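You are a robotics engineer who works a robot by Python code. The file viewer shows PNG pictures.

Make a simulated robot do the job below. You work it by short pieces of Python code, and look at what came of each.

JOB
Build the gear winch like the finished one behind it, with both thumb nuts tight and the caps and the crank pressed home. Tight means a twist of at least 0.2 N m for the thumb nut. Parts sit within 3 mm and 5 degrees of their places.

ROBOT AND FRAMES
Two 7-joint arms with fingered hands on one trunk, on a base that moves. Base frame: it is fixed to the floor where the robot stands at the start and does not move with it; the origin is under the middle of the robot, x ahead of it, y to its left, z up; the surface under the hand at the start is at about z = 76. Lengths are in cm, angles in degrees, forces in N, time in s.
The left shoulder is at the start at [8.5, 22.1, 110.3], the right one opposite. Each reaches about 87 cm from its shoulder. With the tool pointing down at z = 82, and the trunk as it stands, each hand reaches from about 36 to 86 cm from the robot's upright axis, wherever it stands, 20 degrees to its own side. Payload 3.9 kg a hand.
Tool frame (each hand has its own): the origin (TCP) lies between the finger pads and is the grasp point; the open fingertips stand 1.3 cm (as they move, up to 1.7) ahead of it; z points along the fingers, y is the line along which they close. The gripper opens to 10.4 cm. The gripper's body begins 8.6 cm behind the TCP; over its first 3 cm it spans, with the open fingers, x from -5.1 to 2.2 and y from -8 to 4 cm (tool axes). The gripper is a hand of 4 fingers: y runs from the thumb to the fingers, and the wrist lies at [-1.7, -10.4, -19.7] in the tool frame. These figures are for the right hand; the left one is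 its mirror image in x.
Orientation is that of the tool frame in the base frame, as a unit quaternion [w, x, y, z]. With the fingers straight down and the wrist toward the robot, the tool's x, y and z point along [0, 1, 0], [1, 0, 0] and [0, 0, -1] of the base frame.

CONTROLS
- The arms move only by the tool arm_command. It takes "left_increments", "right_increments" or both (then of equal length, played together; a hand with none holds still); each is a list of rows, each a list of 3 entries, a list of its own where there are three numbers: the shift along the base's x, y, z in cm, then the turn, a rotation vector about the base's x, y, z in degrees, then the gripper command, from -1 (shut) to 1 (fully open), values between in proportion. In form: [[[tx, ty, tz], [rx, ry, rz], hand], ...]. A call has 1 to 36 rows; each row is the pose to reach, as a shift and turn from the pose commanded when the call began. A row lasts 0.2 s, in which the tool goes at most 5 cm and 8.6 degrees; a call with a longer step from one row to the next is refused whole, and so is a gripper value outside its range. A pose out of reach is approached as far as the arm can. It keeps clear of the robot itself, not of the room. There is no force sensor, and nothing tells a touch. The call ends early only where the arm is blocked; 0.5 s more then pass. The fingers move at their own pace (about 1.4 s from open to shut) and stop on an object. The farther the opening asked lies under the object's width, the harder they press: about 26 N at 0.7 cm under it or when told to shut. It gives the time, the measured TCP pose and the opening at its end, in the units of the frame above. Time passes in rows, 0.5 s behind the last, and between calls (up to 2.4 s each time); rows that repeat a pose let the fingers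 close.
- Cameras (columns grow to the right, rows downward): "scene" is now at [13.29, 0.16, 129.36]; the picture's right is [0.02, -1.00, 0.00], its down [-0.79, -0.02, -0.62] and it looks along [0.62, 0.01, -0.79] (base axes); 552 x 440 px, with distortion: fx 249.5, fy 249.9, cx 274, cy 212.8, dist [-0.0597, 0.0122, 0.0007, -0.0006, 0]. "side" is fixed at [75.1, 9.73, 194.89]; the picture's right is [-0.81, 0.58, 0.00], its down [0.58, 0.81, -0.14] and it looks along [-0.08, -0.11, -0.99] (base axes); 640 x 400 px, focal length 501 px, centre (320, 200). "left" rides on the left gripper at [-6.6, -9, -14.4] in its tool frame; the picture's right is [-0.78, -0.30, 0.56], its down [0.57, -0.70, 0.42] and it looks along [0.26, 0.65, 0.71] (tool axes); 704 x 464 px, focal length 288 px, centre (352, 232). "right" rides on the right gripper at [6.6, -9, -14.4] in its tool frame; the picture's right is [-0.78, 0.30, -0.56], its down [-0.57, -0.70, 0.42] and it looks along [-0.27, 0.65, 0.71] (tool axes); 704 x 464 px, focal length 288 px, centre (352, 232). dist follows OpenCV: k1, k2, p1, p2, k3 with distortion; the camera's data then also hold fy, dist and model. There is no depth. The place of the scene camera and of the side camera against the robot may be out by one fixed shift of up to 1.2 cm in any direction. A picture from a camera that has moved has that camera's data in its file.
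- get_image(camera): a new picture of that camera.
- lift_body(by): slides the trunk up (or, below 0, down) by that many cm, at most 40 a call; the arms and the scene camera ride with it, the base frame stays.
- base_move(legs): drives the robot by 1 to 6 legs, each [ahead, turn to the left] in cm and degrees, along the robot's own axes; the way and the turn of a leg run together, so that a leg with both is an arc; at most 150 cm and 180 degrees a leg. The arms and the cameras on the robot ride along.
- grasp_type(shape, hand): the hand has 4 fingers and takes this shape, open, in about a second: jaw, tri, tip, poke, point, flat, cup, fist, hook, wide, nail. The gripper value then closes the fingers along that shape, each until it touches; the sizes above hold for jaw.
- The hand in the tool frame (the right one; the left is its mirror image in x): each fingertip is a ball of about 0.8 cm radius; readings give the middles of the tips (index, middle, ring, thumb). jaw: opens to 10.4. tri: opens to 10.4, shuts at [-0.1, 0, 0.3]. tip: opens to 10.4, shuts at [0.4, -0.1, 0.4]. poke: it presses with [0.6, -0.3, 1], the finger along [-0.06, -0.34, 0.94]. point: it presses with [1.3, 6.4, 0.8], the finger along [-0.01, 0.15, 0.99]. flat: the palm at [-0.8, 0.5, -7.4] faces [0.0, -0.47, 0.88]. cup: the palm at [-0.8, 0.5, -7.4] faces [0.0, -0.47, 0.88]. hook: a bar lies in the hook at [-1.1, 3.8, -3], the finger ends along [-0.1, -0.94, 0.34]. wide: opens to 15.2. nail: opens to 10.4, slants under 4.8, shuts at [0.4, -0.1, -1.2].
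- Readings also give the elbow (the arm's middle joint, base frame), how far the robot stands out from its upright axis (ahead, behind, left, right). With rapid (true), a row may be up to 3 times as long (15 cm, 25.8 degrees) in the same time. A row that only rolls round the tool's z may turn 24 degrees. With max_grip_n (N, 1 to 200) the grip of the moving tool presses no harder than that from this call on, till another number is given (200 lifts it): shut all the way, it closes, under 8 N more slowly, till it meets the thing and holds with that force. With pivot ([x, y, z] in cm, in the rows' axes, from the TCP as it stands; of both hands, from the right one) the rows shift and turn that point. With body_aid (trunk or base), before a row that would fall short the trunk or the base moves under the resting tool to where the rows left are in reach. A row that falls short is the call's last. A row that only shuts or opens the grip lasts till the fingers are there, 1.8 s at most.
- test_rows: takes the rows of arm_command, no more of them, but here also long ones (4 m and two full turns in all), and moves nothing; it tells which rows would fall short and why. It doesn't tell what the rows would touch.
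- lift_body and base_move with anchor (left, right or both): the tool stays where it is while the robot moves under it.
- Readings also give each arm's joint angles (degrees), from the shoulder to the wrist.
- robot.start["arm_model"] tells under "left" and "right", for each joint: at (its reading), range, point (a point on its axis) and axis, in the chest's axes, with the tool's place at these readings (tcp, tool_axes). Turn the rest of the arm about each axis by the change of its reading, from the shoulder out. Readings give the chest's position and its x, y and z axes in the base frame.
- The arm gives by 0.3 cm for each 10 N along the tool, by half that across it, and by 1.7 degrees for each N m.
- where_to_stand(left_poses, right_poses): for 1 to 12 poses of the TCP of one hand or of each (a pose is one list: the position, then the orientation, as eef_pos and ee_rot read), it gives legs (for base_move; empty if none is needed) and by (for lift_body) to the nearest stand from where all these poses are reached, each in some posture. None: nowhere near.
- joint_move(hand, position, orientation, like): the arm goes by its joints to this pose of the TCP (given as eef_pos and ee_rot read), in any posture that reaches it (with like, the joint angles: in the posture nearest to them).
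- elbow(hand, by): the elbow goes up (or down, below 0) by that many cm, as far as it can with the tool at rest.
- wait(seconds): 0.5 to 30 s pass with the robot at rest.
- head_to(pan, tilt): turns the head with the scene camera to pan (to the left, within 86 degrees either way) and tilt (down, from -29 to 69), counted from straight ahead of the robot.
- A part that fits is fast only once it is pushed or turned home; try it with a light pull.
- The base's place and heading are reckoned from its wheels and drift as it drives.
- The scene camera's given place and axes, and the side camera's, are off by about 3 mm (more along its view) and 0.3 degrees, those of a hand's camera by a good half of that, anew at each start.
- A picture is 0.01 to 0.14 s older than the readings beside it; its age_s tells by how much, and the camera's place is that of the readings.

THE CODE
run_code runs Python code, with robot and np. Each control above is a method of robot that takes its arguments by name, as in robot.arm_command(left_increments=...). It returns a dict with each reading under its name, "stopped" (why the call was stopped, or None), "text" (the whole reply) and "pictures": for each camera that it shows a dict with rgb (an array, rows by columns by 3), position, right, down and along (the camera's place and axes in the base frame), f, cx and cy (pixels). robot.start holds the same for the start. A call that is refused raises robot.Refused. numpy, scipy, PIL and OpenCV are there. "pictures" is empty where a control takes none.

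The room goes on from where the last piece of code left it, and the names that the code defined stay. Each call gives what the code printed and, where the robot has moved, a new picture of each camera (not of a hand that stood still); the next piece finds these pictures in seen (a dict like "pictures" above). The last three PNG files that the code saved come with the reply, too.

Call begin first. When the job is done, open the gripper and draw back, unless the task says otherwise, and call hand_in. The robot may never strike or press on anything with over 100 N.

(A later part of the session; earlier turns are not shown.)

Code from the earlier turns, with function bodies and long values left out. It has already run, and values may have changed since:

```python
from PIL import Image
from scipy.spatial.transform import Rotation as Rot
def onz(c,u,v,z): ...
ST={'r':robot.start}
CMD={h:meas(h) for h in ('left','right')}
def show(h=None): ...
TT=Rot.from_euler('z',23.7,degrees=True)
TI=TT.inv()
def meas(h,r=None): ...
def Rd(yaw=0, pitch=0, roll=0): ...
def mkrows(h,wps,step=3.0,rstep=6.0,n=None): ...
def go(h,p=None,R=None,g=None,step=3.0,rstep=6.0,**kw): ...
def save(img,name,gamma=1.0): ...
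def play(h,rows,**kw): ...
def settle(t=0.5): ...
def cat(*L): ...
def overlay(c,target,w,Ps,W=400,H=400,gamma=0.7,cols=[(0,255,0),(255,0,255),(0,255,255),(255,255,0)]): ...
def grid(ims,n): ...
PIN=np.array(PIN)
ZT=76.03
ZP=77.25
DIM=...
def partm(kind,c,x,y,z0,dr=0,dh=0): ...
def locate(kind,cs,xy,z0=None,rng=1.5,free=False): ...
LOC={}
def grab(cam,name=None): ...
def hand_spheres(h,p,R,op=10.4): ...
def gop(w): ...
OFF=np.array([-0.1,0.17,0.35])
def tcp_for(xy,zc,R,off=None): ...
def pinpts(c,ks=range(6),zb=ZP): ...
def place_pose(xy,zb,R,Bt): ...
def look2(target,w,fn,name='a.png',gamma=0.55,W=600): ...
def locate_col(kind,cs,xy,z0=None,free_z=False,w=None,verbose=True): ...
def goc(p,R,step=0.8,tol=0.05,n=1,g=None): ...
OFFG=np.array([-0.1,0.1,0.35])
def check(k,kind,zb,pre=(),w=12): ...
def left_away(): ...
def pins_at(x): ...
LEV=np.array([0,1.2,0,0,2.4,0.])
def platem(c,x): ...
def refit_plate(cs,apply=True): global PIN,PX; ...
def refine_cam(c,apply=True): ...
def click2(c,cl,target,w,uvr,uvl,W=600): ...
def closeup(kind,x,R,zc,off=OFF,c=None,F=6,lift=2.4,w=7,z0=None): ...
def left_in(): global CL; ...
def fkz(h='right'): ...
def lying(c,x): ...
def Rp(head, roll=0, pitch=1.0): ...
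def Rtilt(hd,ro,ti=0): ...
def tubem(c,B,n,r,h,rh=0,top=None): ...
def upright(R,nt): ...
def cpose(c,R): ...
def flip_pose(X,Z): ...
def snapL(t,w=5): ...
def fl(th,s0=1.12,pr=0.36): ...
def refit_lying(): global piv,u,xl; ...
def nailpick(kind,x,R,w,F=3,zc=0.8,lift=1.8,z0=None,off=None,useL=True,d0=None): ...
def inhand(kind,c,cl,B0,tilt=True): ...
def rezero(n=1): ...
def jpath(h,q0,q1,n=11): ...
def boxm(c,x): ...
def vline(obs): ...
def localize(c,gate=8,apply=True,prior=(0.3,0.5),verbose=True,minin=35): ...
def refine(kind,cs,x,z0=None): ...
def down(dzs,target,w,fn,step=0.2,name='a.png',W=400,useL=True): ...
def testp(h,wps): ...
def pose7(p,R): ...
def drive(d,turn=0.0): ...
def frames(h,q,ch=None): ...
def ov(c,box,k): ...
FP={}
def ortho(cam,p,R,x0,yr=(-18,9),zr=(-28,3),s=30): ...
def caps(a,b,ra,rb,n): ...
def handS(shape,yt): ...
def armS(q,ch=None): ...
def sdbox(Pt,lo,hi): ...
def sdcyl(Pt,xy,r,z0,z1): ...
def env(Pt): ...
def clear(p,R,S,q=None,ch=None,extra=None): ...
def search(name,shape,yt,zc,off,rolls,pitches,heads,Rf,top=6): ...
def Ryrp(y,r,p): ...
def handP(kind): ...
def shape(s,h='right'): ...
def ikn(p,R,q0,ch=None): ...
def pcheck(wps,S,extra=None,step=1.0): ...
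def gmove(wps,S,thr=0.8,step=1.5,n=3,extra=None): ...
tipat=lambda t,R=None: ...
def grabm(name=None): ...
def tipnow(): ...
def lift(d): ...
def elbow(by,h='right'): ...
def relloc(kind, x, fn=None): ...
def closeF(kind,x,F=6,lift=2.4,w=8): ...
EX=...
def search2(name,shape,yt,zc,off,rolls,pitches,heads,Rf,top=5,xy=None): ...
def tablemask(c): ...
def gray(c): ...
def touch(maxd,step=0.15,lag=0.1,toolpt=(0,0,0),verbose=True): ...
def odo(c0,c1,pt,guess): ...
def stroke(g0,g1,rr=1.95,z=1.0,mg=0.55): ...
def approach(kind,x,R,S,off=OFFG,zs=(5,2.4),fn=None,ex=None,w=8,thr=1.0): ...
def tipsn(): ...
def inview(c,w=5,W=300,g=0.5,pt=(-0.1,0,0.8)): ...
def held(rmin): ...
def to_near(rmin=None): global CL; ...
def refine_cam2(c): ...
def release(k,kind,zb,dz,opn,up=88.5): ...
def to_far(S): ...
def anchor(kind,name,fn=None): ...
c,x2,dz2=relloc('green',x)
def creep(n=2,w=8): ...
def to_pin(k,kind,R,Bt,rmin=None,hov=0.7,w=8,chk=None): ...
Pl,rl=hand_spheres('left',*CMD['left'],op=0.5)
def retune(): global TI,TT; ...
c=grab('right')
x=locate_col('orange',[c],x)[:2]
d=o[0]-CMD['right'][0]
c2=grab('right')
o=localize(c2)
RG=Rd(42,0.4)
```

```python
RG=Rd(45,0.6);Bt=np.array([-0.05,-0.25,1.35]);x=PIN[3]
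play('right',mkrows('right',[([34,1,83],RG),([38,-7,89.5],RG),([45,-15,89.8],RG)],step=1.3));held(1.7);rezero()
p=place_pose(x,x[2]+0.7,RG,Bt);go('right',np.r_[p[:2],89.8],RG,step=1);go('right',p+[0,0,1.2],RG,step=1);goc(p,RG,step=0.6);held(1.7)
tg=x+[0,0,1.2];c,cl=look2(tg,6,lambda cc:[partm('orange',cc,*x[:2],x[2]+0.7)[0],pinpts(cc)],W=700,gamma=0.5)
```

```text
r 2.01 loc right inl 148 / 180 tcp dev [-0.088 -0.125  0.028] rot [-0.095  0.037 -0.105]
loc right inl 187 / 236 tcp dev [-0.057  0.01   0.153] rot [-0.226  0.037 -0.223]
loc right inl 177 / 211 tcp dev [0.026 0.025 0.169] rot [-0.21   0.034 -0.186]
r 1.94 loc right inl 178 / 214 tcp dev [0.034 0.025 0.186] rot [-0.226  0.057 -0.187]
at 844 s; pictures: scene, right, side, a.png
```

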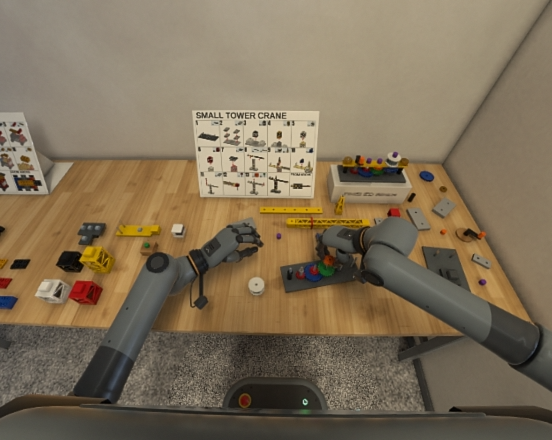

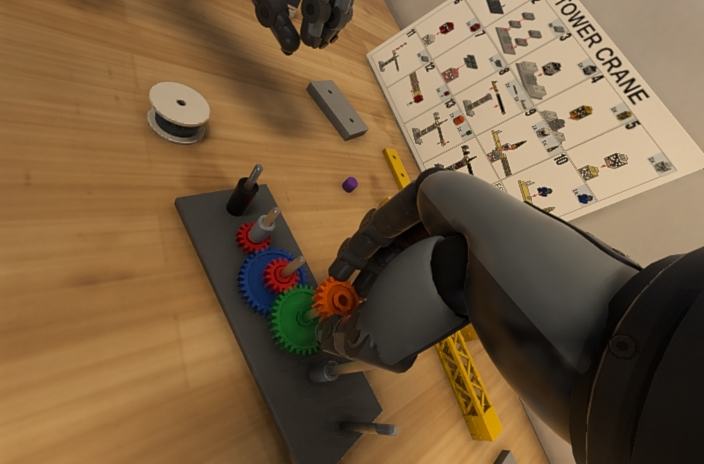

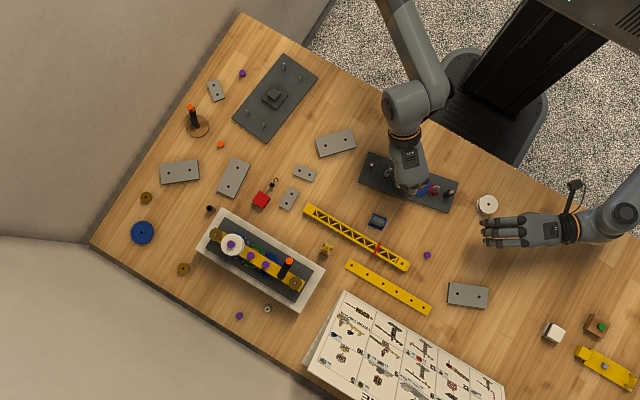

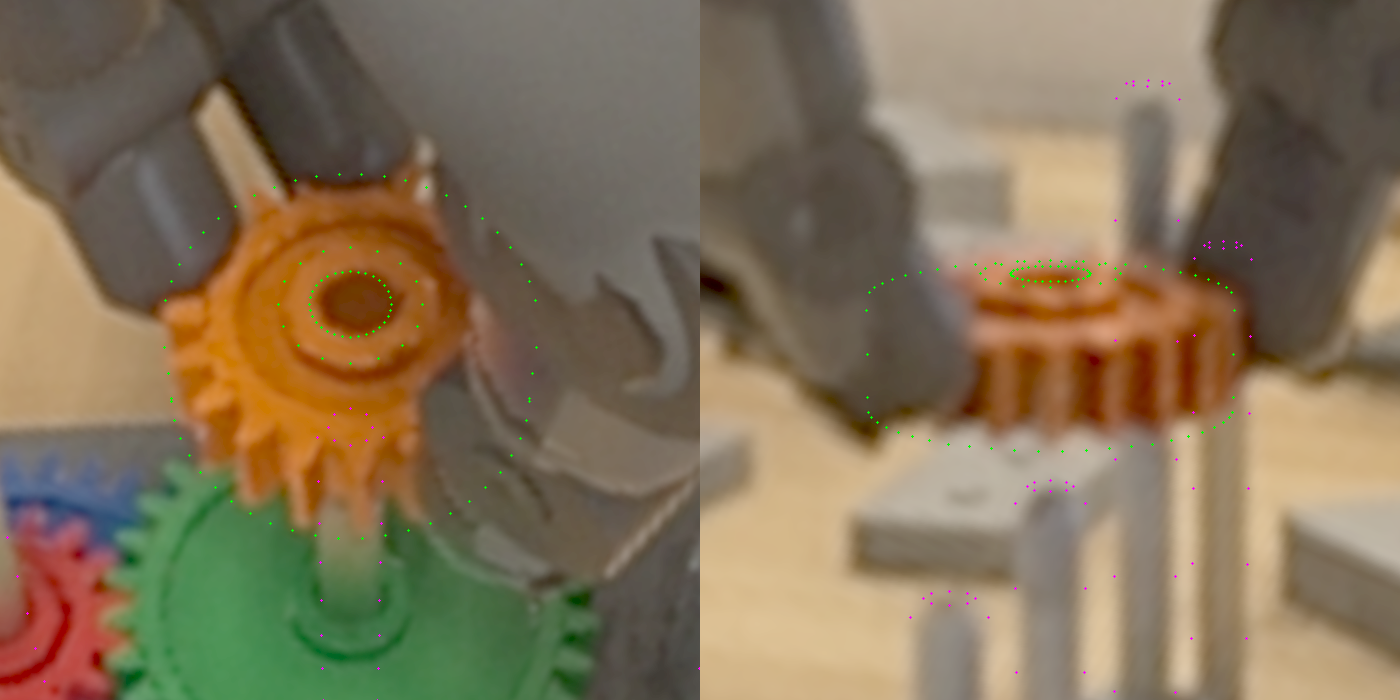

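```python
p=click2(c,cl,tg,6,(358,302),(1054,266),W=700);d=x[:2]-p[:2];print(d)
go('right',CMD['right'][0]+np.r_[d,-0.35],step=0.3)
down([0.3,0.65,1.05],x+[0,0,0.5],6,lambda cc,dz:[partm('orange',cc,*x[:2],x[2]+0.38-dz)[0],pinpts(cc)])
```

```text
pt [ 44.924 -14.636  84.671] res [array([-0. , -0.3]), array([0.3, 0.2])]
[0.01  0.068]
0.3 1.53 [[0.84, 1.33, 0.47], [-1.03, 1.37, 0.33], [-3.04, -0.42, -6.45], [-0.11, -2.28, 0.34]] [ 0.154  0.112 -0.004]
loc right inl 174 / 221 tcp dev [-0.02   0.039  0.04 ] rot [-0.237  0.065 -0.201]
0.65 1.53 [[0.84, 1.33, 0.47], [-1.03, 1.37, 0.33], [-3.04, -0.42, -6.45], [-0.11, -2.28, 0.34]] [0.041 0.13  0.076]
loc right inl 173 / 221 tcp dev [-0.008  0.041  0.038] rot [-0.226  0.046 -0.195]
1.05 1.52 [[0.84, 1.33, 0.47], [-1.03, 1.37, 0.33], [-3.04, -0.42, -6.45], [-0.11, -2.28, 0.34]] [0.09  0.239 0.106]
loc right inl 179 / 220 tcp dev [-0.005  0.053  0.079] rot [-0.232  0.052 -0.165]
at 847 s; pictures: scene, right, side, a.png
```

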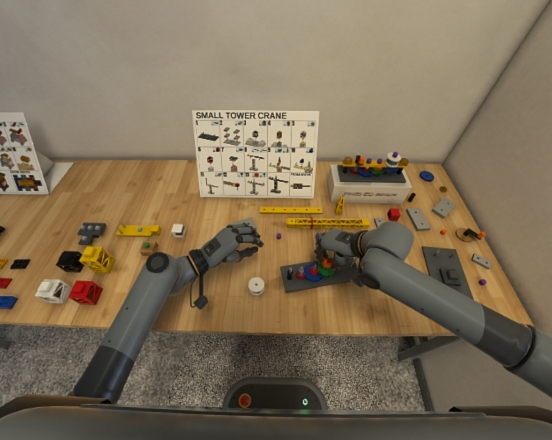

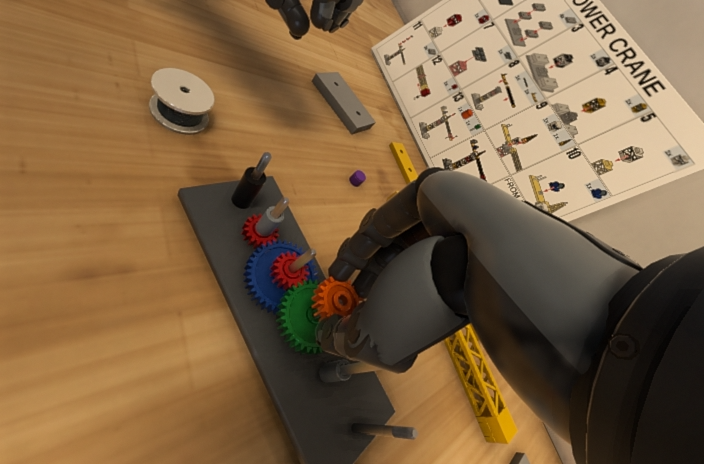

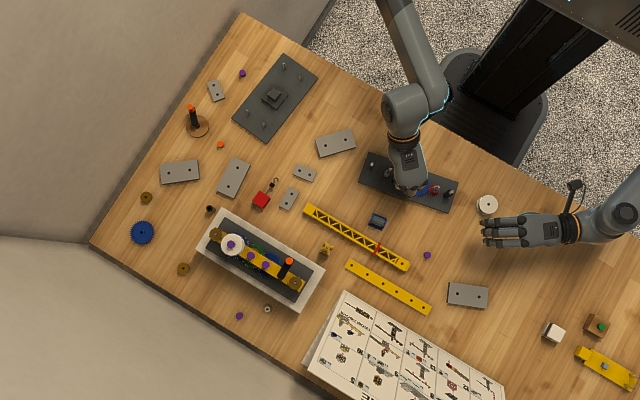

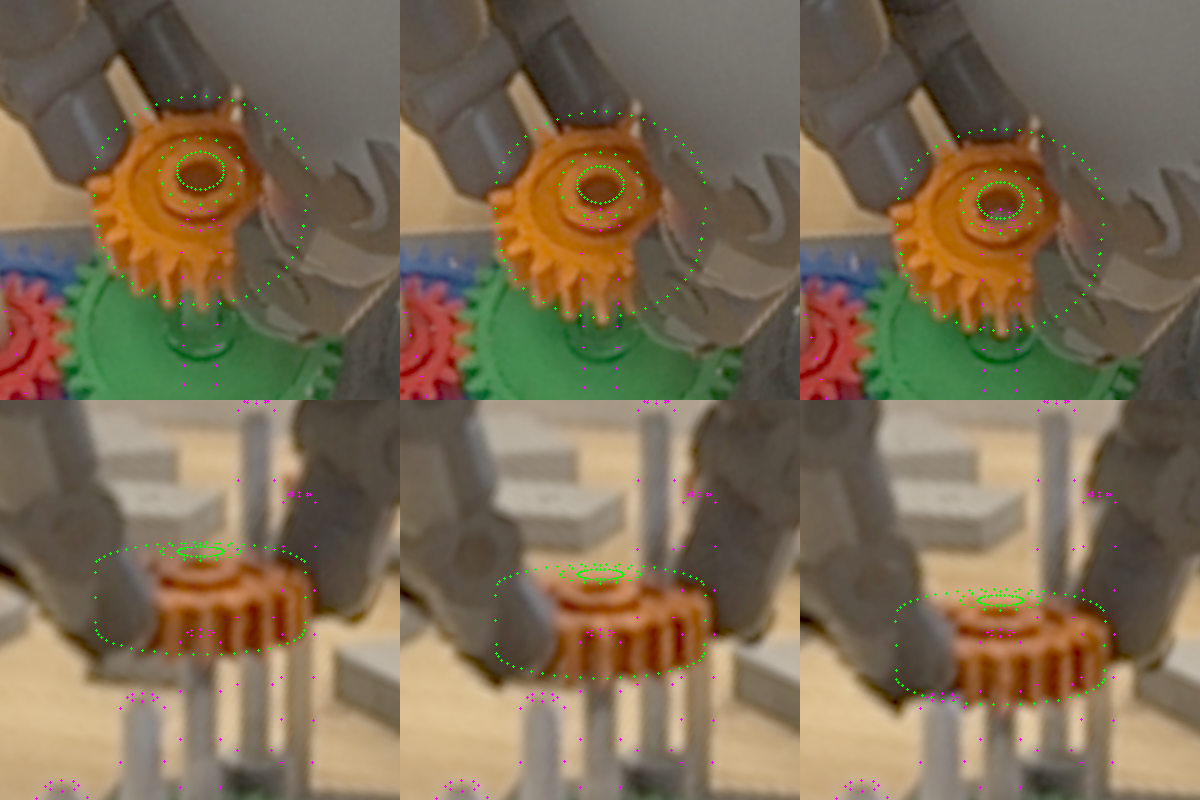

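```python
release(3,'orange',ZP+2.4,1.4,3.2,up=89.5);LEV[3]=3.6
```

```text
loc right inl 185 / 235 tcp dev [-0.081  0.034  0.057] rot [-0.248  0.061 -0.188]
loc right inl 237 / 309 tcp dev [-0.044 -0.     0.058] rot [-0.005 -0.09  -0.296]
at 853 s; pictures: scene, right, side, a.png
```

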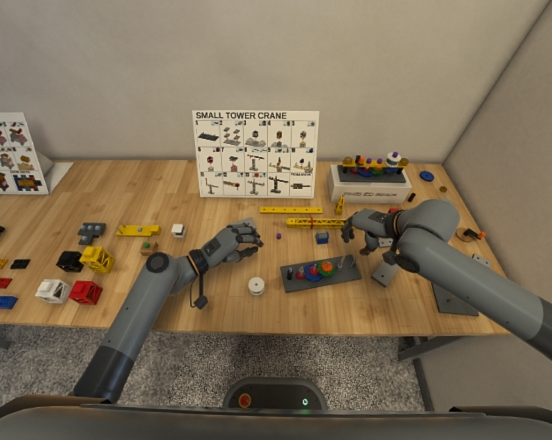

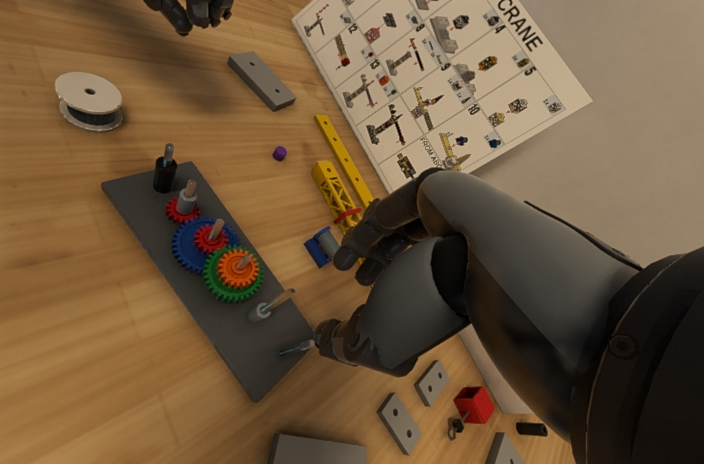

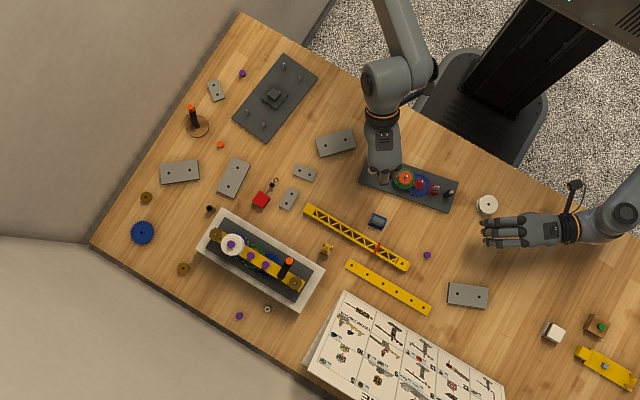

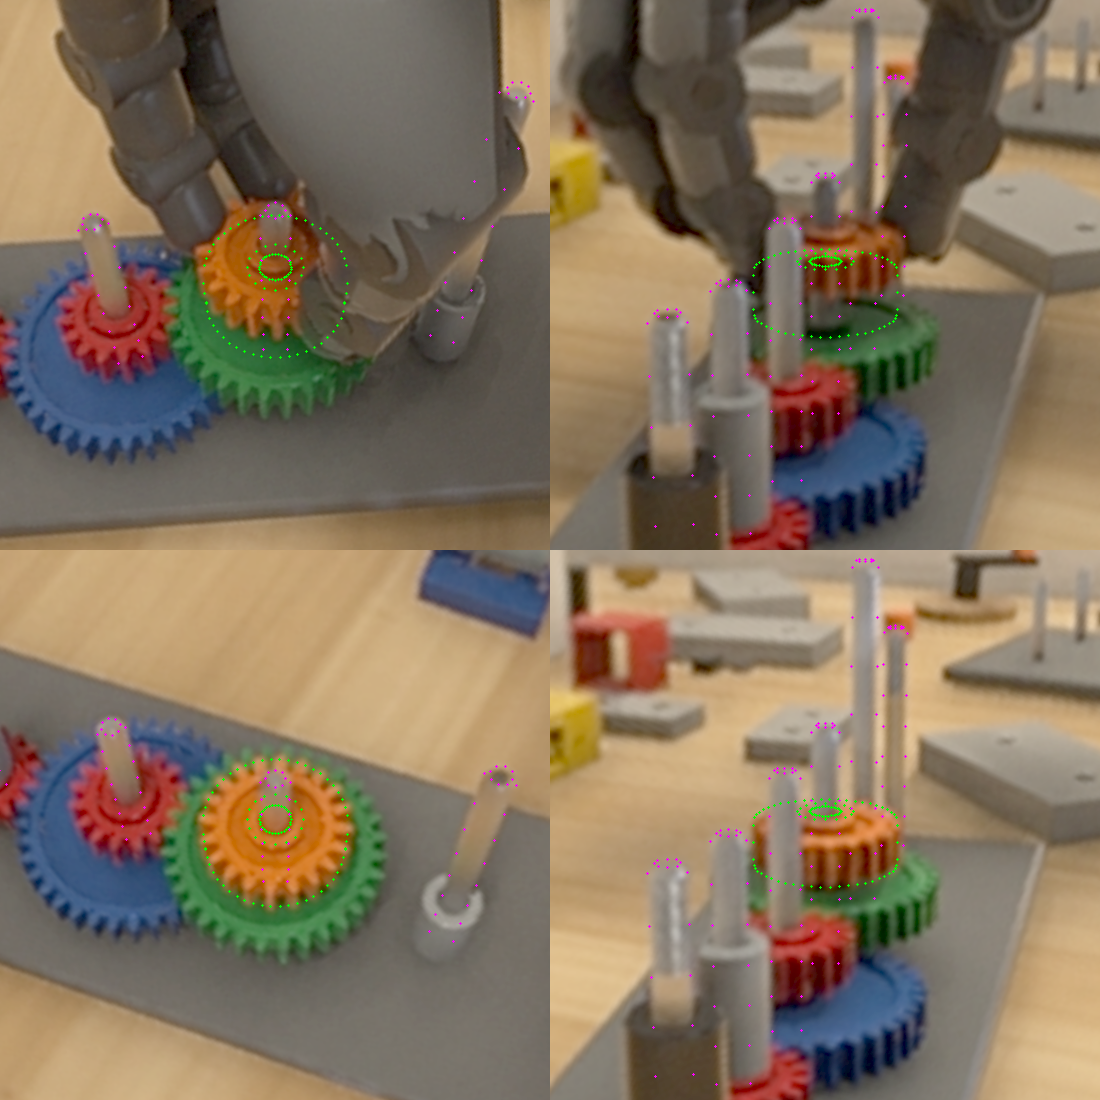

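```python
EX.pop('green');FP['blue2']=np.r_[FP['blue2'][:2],ZT]
S=handS('tri',2.1);RG=Rd(-15,3)
go('right',[48,-30,93],Rd(15,2));go('right',[49,-55,95],RG,g=gop(2.5));show('right')
to_far(S)
ex={k:v for k,v in EX.items() if k!='post2'}
gmove([([75,-55,88],RG)],S,thr=1.5,extra=ex);anchor('nut','nut2') if False else None
c=grabm();print(locate_col('blue',[c],FP['blue2']),FP['blue2']);y=locate('post',[c],FP['post2'][:2]);print(y,meas('right')[0]-CMD['right'][0])
save(overlay(c,np.r_[y,ZT+1.5],12,[partm('post',c,*y,ZT)[0]],500,500,0.55),'a.png')
```

```text
right pos [ 48.956 -54.94   94.85 ] dev [-0.044  0.06  -0.15 ] drot [-0.053  0.096  0.025] open 2.54 elbow [22.8, -44.06, 116.43] j [-19.0, 70.8, 7.3, 107.5, 50.3, -48.6, 31.1]
drive clear (np.float64(5.320049034374456), 'mycrank', np.int64(32))
lift None [ -0.44    0.023 119.32 ]
drive None [23.95, 10.8, 23.3] [ 26.657  -0.233 119.37 ] []
left pos [69.08   7.184 89.96 ] dev [0.018 0.01  0.104] drot [ 0.042 -0.537 -0.459] open 0.56 elbow [7.31, 41.36, 95.04] j [-24.9, 27.5, -8.2, 133.1, 94.4, -38.3, -58.7]
right pos [ 75.787 -55.394  88.94 ] dev [-0.065  0.052 -0.06 ] drot [-0.053  0.042 -0.072] open 2.56 elbow [47.31, -33.42, 110.19] j [-19.1, 70.9, 7.4, 107.5, 50.4, -48.5, 31.2]
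min clear 7.04 now (np.float64(7.02016702651929), 'box', np.int64(10))
col fit [ 87.277 -60.931  -0.607   0.   ] inl 0.47
[ 87.277 -60.931  -0.607   0.   ] [ 86.783 -61.475  76.03 ]
[ 74.049 -49.972] [-0.011 -0.    -0.02 ]
at 862 s; pictures: scene, right, left, side, a.png
```

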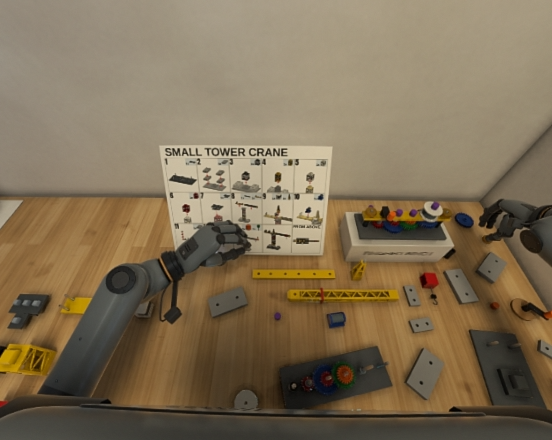

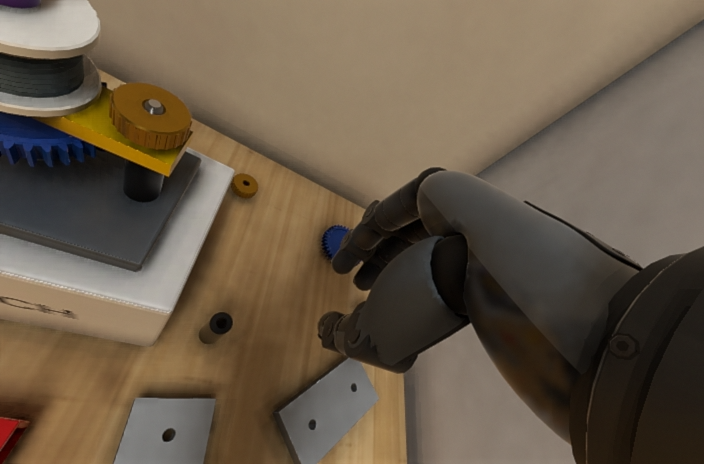

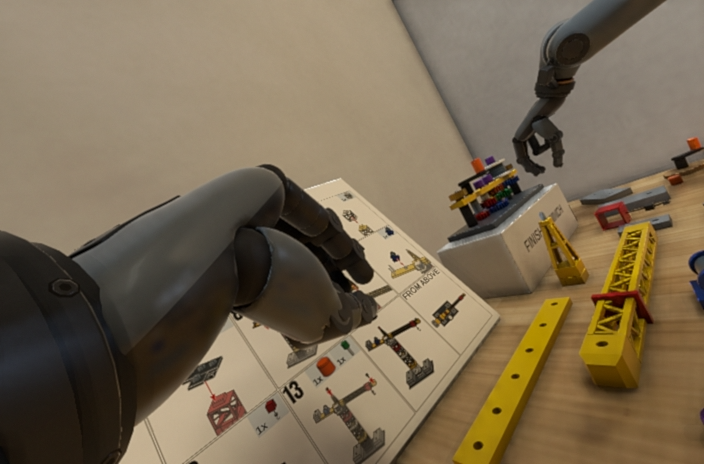

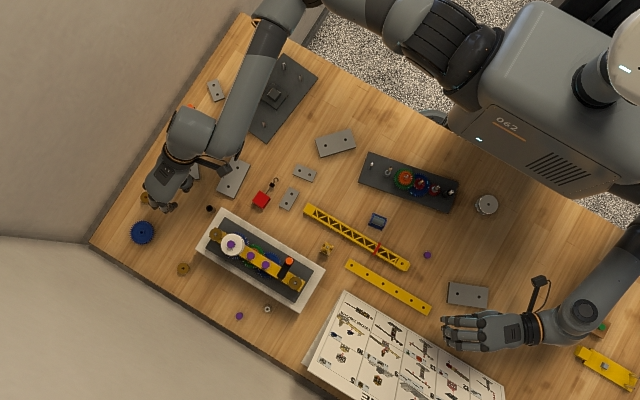

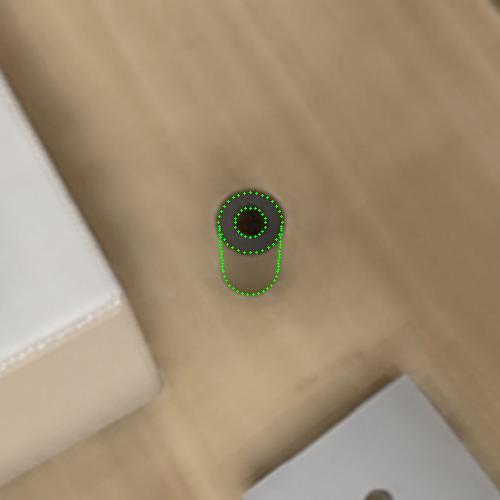

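```python
print(onz(c,153,345,ZT),onz(c,167,312,85),onz(c,235,170,85),locate_col('nut',[c],FP['nut2']),FP['nut2'])
FP['post2']=np.r_[y,ZT]
for yaw in(-35,-30,-25,-20,-15,-10,-5):
    R=Rd(yaw,3);print(yaw,[ (round(float(o[0]),2),o[1],int(o[2])) for o in [clear(tcp_for(y,ZT+z,R,OFF),R,S,extra=ex) for z in(1.6,4,7)]])
```

```text
col fit [ 88.984 -48.399  -0.155   0.   ] inl 1.0
[ 72.535 -46.625  76.03 ] [ 72.413 -46.438  85.   ] [ 83.064 -46.721  85.   ] [ 88.984 -48.399  -0.155   0.   ] [ 88.888 -48.632  76.03 ]
-35 [(0.17, 'box', 1), (0.34, 'box', 3), (0.53, 'box', 7)]
-30 [(0.46, 'box', 1), (0.65, 'box', 3), (0.8, 'box', 9)]
-25 [(0.76, 'box', 1), (0.95, 'box', 3), (1.04, 'box', 9)]
-20 [(1.05, 'box', 1), (1.25, 'box', 3), (1.28, 'box', 9)]
-15 [(1.33, 'box', 12), (1.46, 'box', 14), (1.49, 'box', 10)]
-10 [(1.08, 'box', 12), (1.18, 'box', 14), (1.44, 'box', 17)]
-5 [(0.83, 'box', 12), (0.91, 'box', 14), (1.18, 'box', 17)]
at 862 s; pictures: none, as the robot has not moved
```

```python
fpost=lambda kind,cs,xy:locate(kind,cs,xy,rng=0.45)
x,dz,ims=approach('post',y,RG,S,off=OFF,zs=(8,5.2),fn=fpost,ex=ex,w=8)
gmove([(tcp_for(x,ZT+1.6-dz,RG,OFF),RG)],S,thr=1.0,step=0.6,n=6,extra=ex)
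c,x2,dz2=relloc('post',x,lambda k,cs,xy:refine(k,cs,xy));print(x2,dz2);ims.append(overlay(c,np.r_[x,ZT+1.5],8,[partm('post',c,*x,ZT)[0]],450,450,0.55));save(grid(ims,3),'a.png')
```

```text
min clear 1.49 now (np.float64(1.4961730956223889), 'box', np.int64(10))
[ 74.089 -49.928] 0.11937677539721392 [-0.201  0.149 -0.141]
min clear 1.44 now (np.float64(1.4386077604028444), 'box', np.int64(10))
[ 74.372 -49.471] 0.07937677539722188 [-0.152  0.045 -0.139]
GUARD (np.float64(0.9981110694505366), 'box', np.int64(2)) [ 74.135 -49.456  78.928]
Traceback (most recent call last):
  File "code177", line 3, in <module>
    gmove([(tcp_for(x,ZT+1.6-dz,RG,OFF),RG)],S,thr=1.0,step=0.6,n=6,extra=ex)
    ~~~~~^^^^^^^^^^^^^^^^^^^^^^^^^^^^^^^^^^^^^^^^^^^^^^^^^^^^^^^^^^^^^^^^^^^^
  File "code135", line 18, in gmove
    if o[0]<thr: print('GUARD',o,rows[k][0]);raise RuntimeError('guard')
                                             ^^^^^^^^^^^^^^^^^^^^^^^^^^^
RuntimeError: guard
at 866 s; pictures: scene, right, side
```

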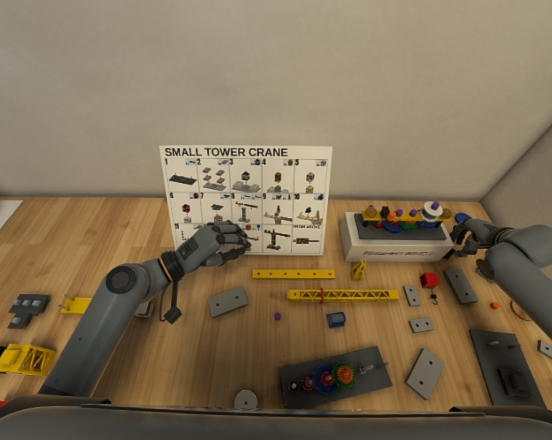

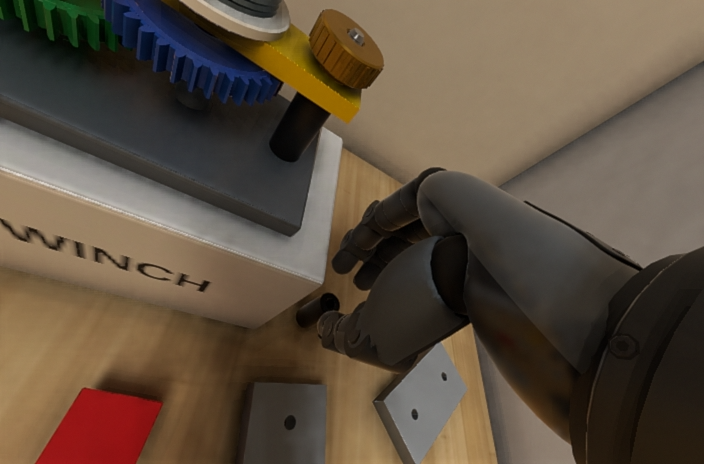

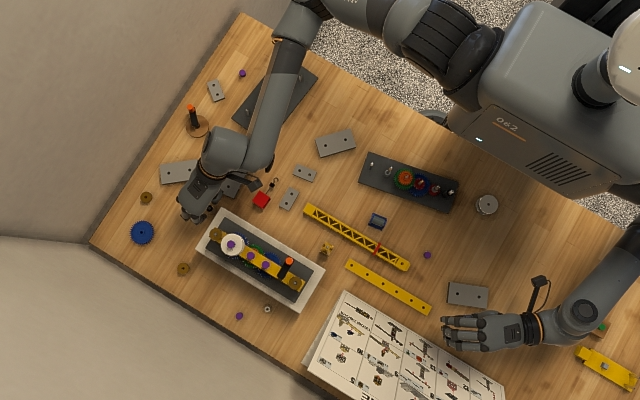

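```python
x=np.array([74.08,-49.94]);dz=0.1;ims=[]
for z in(4.6,3,1.6):
    gmove([(tcp_for(x,ZT+z-dz,RG,OFF),RG)],S,thr=1.0,step=0.6,n=6,extra=ex)
    c,x2,dz2=relloc('post',x,lambda k,cs,xy:refine(k,cs,xy));print(x2,dz2);ims.append(overlay(c,np.r_[x,ZT+1.8],7,[partm('post',c,*x,ZT)[0]],450,450,0.45))
    if z>4 and np.linalg.norm(x2-x)>0.35: break
save(grid(ims,3),'a.png')
```

```text
min clear 1.43 now (np.float64(1.3824219627797358), 'box', np.int64(14))
[ 73.942 -49.956] 0.07937677539722188
min clear 1.36 now (np.float64(1.361086706227401), 'box', np.int64(13))
[ 74.011 -50.006] 0.1793767753972162
min clear 1.28 now (np.float64(1.2190691012034292), 'box', np.int64(1))
[ 73.968 -49.787] 0.059376775397225856
at 868 s; pictures: scene, right, side, a.png
```

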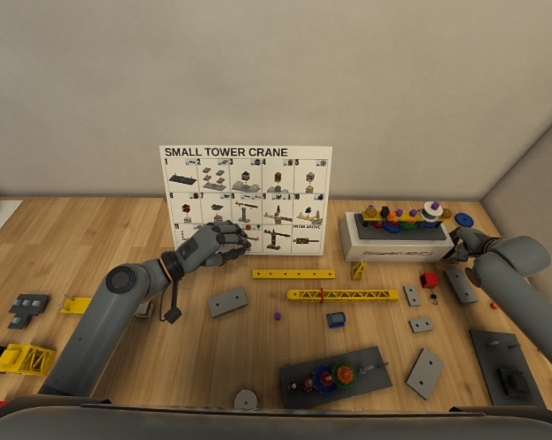

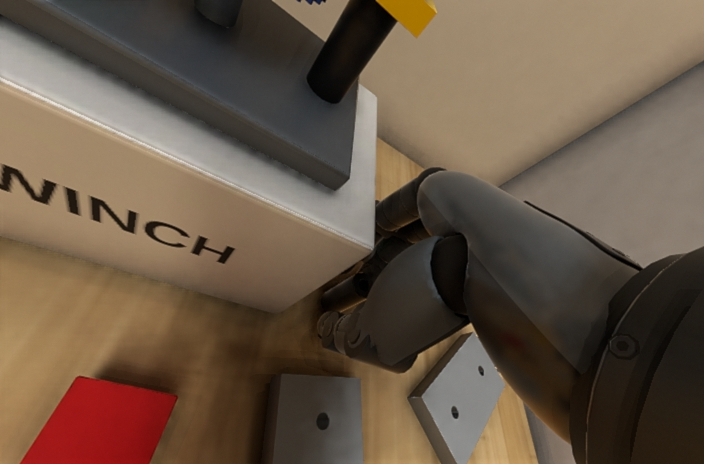

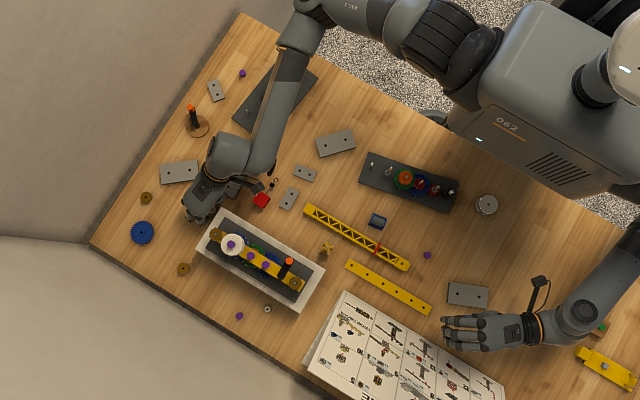

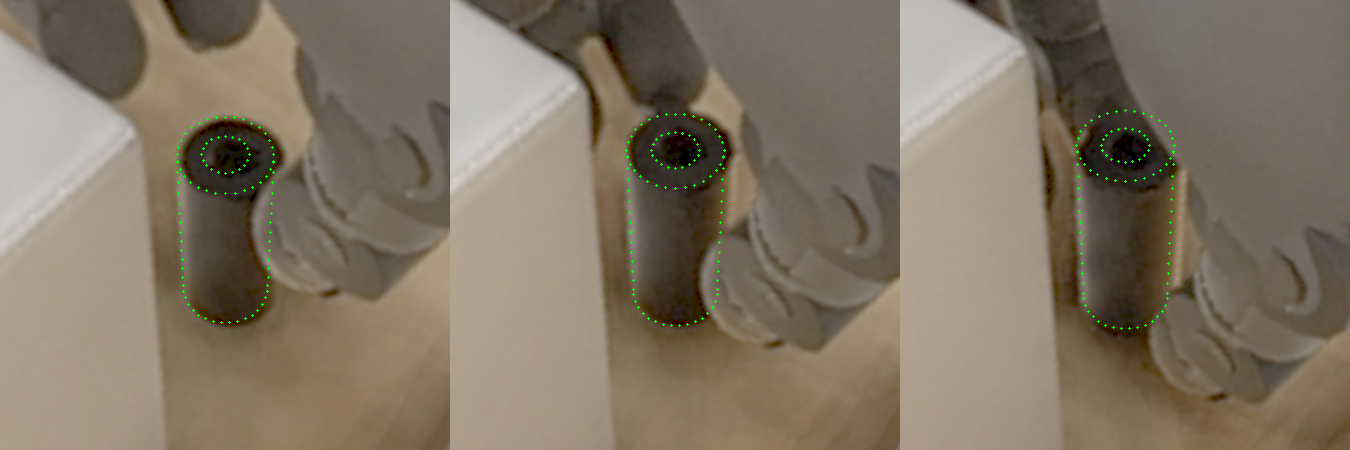

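```python
go('right',CMD['right'][0]+[-0.05,-0.03,0]);closeF('post',x,F=5,lift=2.0,w=7);held(1.25)
Image.open('a.png').save('b.png')
Sh=handS('tri',1.3);p=CMD['right'][0]
gmove([([p[0]-0.5,p[1]-2.5,83],RG),([74.5,-54,89],RG)],Sh,thr=1.0,step=1.2,n=12);held(1.25)
go('right',[80,-54,89.5],Rd(0,3),step=1.5)
cl=to_near(1.25)
RG=Rd(22,3);Bt=np.array([-0.13,0.16,1.9]);x=PIN[5]
def to_pin(k,kind,R,Bt,rmin=None,hov=0.7,w=8,chk=None,zt=89.8):
    x=PIN[k];chk=chk or (lambda:held(rmin))
    go('right',[48,-30,91.5],Rot.from_euler('z',-10,degrees=True)*R,step=1.5);chk();go('right',[46.5,min(-17,x[1]),zt],R,step=1.5);chk();retune();rezero();show('right')
    p=place_pose(x,x[2]+hov,R,Bt);go('right',np.r_[p[:2],zt],R,step=1);go('right',p+[0,0,1.2],R,step=1);goc(p,R,step=0.6);chk()
    tg=x+[0,0,0.6+DIM[kind][1]/2]
    return tg,*look2(tg,w,lambda cc:[partm(kind,cc,*x[:2],x[2]+hov)[0],pinpts(cc)],W=700,gamma=0.45)
tg,c,cl=to_pin(5,'post',RG,Bt,1.25,hov=0.6,w=6.5)
```

```text
0.77 [[0.84, 1.15, 0.39], [-1.1, 1.01, 0.42], [-3.0, -0.69, -6.23], [0.02, -1.3, 0.29]] (array([-0.058,  0.088]), np.float64(1.3906945327628975))
0.82 [[0.84, 1.15, 0.39], [-1.1, 1.01, 0.42], [-2.91, -0.51, -6.3], [0.03, -1.29, 0.21]] (array([-0.059,  0.094]), np.float64(1.3867876156984922))
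r 1.39 min clear 1.99 now (np.float64(6.741449829254351), 'box', np.int64(21))
r 1.43 drive None [-0.15, 0.24, 23.6] [  0.38    0.015 119.3  ] []
left pos [42.686  7.44  89.99 ] dev [-0.171 -0.026  0.134] drot [ 0.031 -0.459 -0.486] open 0.56 elbow [-16.45, 30.74, 94.89] j [-24.9, 27.5, -8.2, 133.1, 94.4, -38.3, -58.7]
right pos [ 53.561 -53.903  89.61 ] dev [-0.213 -0.192  0.11 ] drot [-0.068 -0.074 -0.205] open 0.71 elbow [27.42, -42.69, 111.89] j [-6.8, 75.2, -0.9, 99.6, 68.1, -45.4, 9.5]
r 1.42 lift None [  0.278  -0.114 125.42 ]
r 1.42 loc left inl 25 / 51 tcp dev [-0.627 -0.25   0.441] rot [ 0.013 -0.313 -0.697]
loc left inl 26 / 40 tcp dev [-0.622 -0.244  0.444] rot [ 0.003  0.005 -0.019]
refine [-0.01  -0.04   0.071  0.049]
[-0.309 -0.069  0.323]
r 1.41 r 1.39 loc right inl 267 / 342 tcp dev [-0.425 -0.01   0.236] rot [-0.134 -0.057 -0.186]
heading 24.495125283496257
loc right inl 266 / 354 tcp dev [-0.181  0.231 -0.003] rot [-0.087  0.081 -0.001]
right pos [ 46.254 -23.031  90.03 ] dev [ 0.181 -0.231  0.003] drot [ 0.087 -0.081  0.001] open 0.6 elbow [25.04, -40.16, 109.48] j [-6.8, 59.8, -24.9, 132.0, 28.9, -52.8, 28.8]
loc right inl 227 / 308 tcp dev [ 0.013  0.005 -0.183] rot [ 0.012 -0.044 -0.188]
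loc right inl 217 / 301 tcp dev [ 0.02   0.008 -0.138] rot [-0.017 -0.029 -0.207]
r 1.39 loc right inl 224 / 308 tcp dev [ 0.03  -0.002 -0.149] rot [ 0.002 -0.038 -0.189]
at 890 s; pictures: scene, right, left, side, b.png, a.png
```

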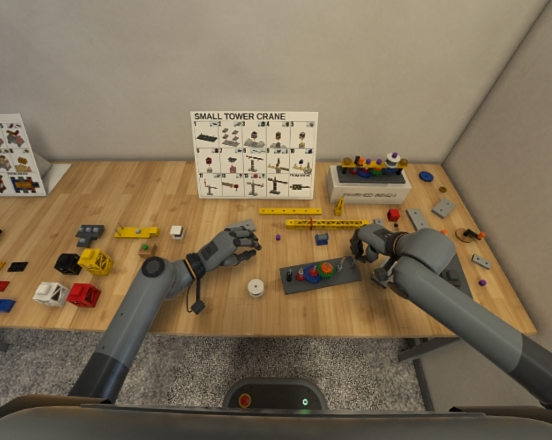

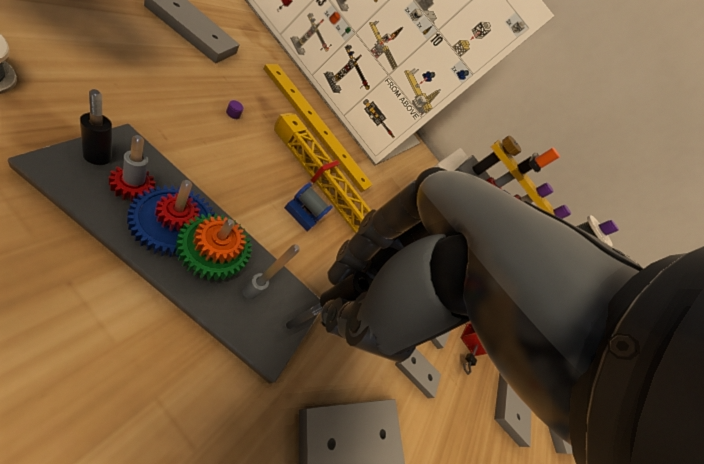

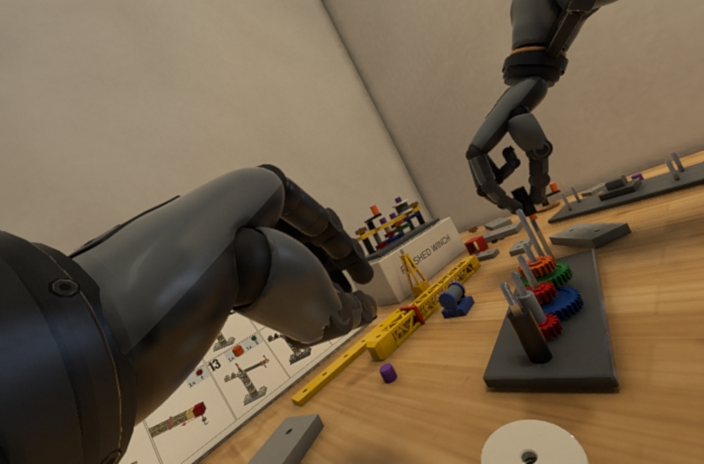

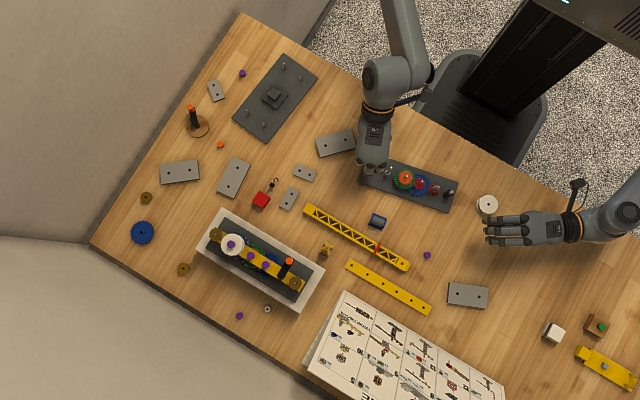

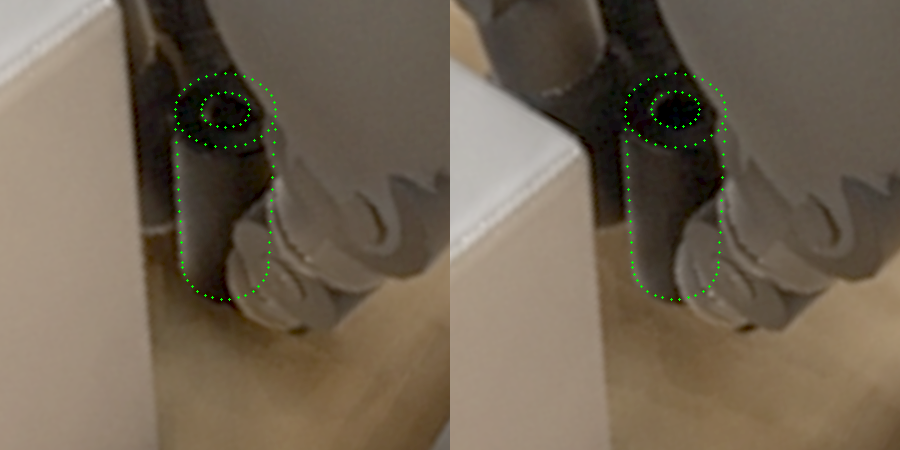

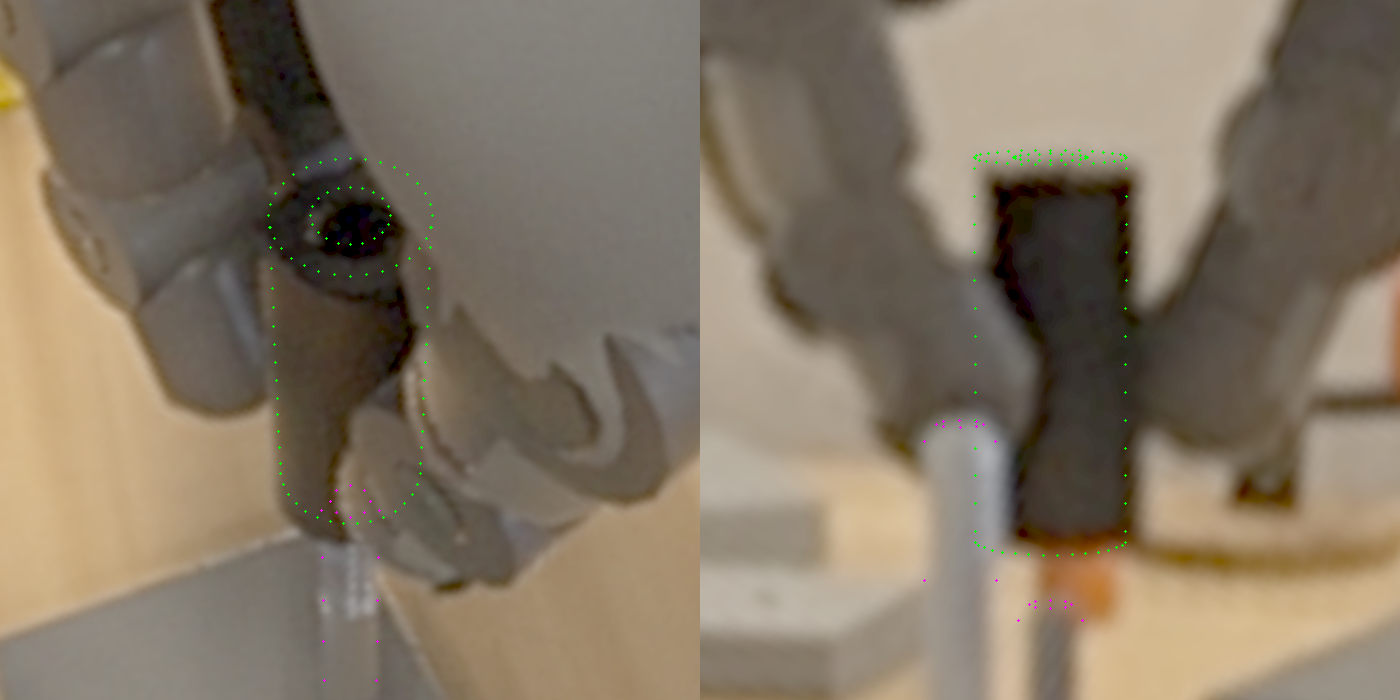

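```python
p=click2(c,cl,tg,6.5,(351,229),(1060,170),W=700);d=x[:2]-p[:2];print(d)
go('right',CMD['right'][0]+[0.11,-0.03,-0.2],step=0.3)
down([0.15,0.45,0.85],x+[0,0,1],7,lambda cc,dz:[partm('post',cc,*x[:2],x[2]+0.3-dz)[0],pinpts(cc)])
```

```text
pt [ 46.445 -22.784  87.393] res [array([0.8, 1.9]), array([-1.5, -1.2])]
[ 0.086 -0.004]
0.15 0.71 [[0.84, 1.15, 0.39], [-1.1, 1.01, 0.42], [-3.01, -0.51, -6.21], [0.06, -1.3, 0.25]] [ 0.007 -0.34  -0.094]
loc right inl 235 / 316 tcp dev [-0.057 -0.069 -0.107] rot [ 0.008 -0.062 -0.182]
0.45 0.62 [[0.84, 1.15, 0.39], [-1.1, 1.01, 0.42], [-3.01, -0.51, -6.21], [-0.03, -1.3, 0.28]] [ 0.222 -0.207 -0.004]
loc right inl 196 / 276 tcp dev [ 0.048 -0.062 -0.033] rot [ 0.051 -0.042 -0.181]
0.85 0.62 [[0.84, 1.15, 0.39], [-1.1, 1.01, 0.42], [-3.01, -0.51, -6.21], [-0.03, -1.3, 0.28]] [ 0.113 -0.3    0.006]
loc right inl 218 / 290 tcp dev [-0.008 -0.07  -0.071] rot [-0.026 -0.069 -0.194]
at 893 s; pictures: scene, right, side, a.png
```

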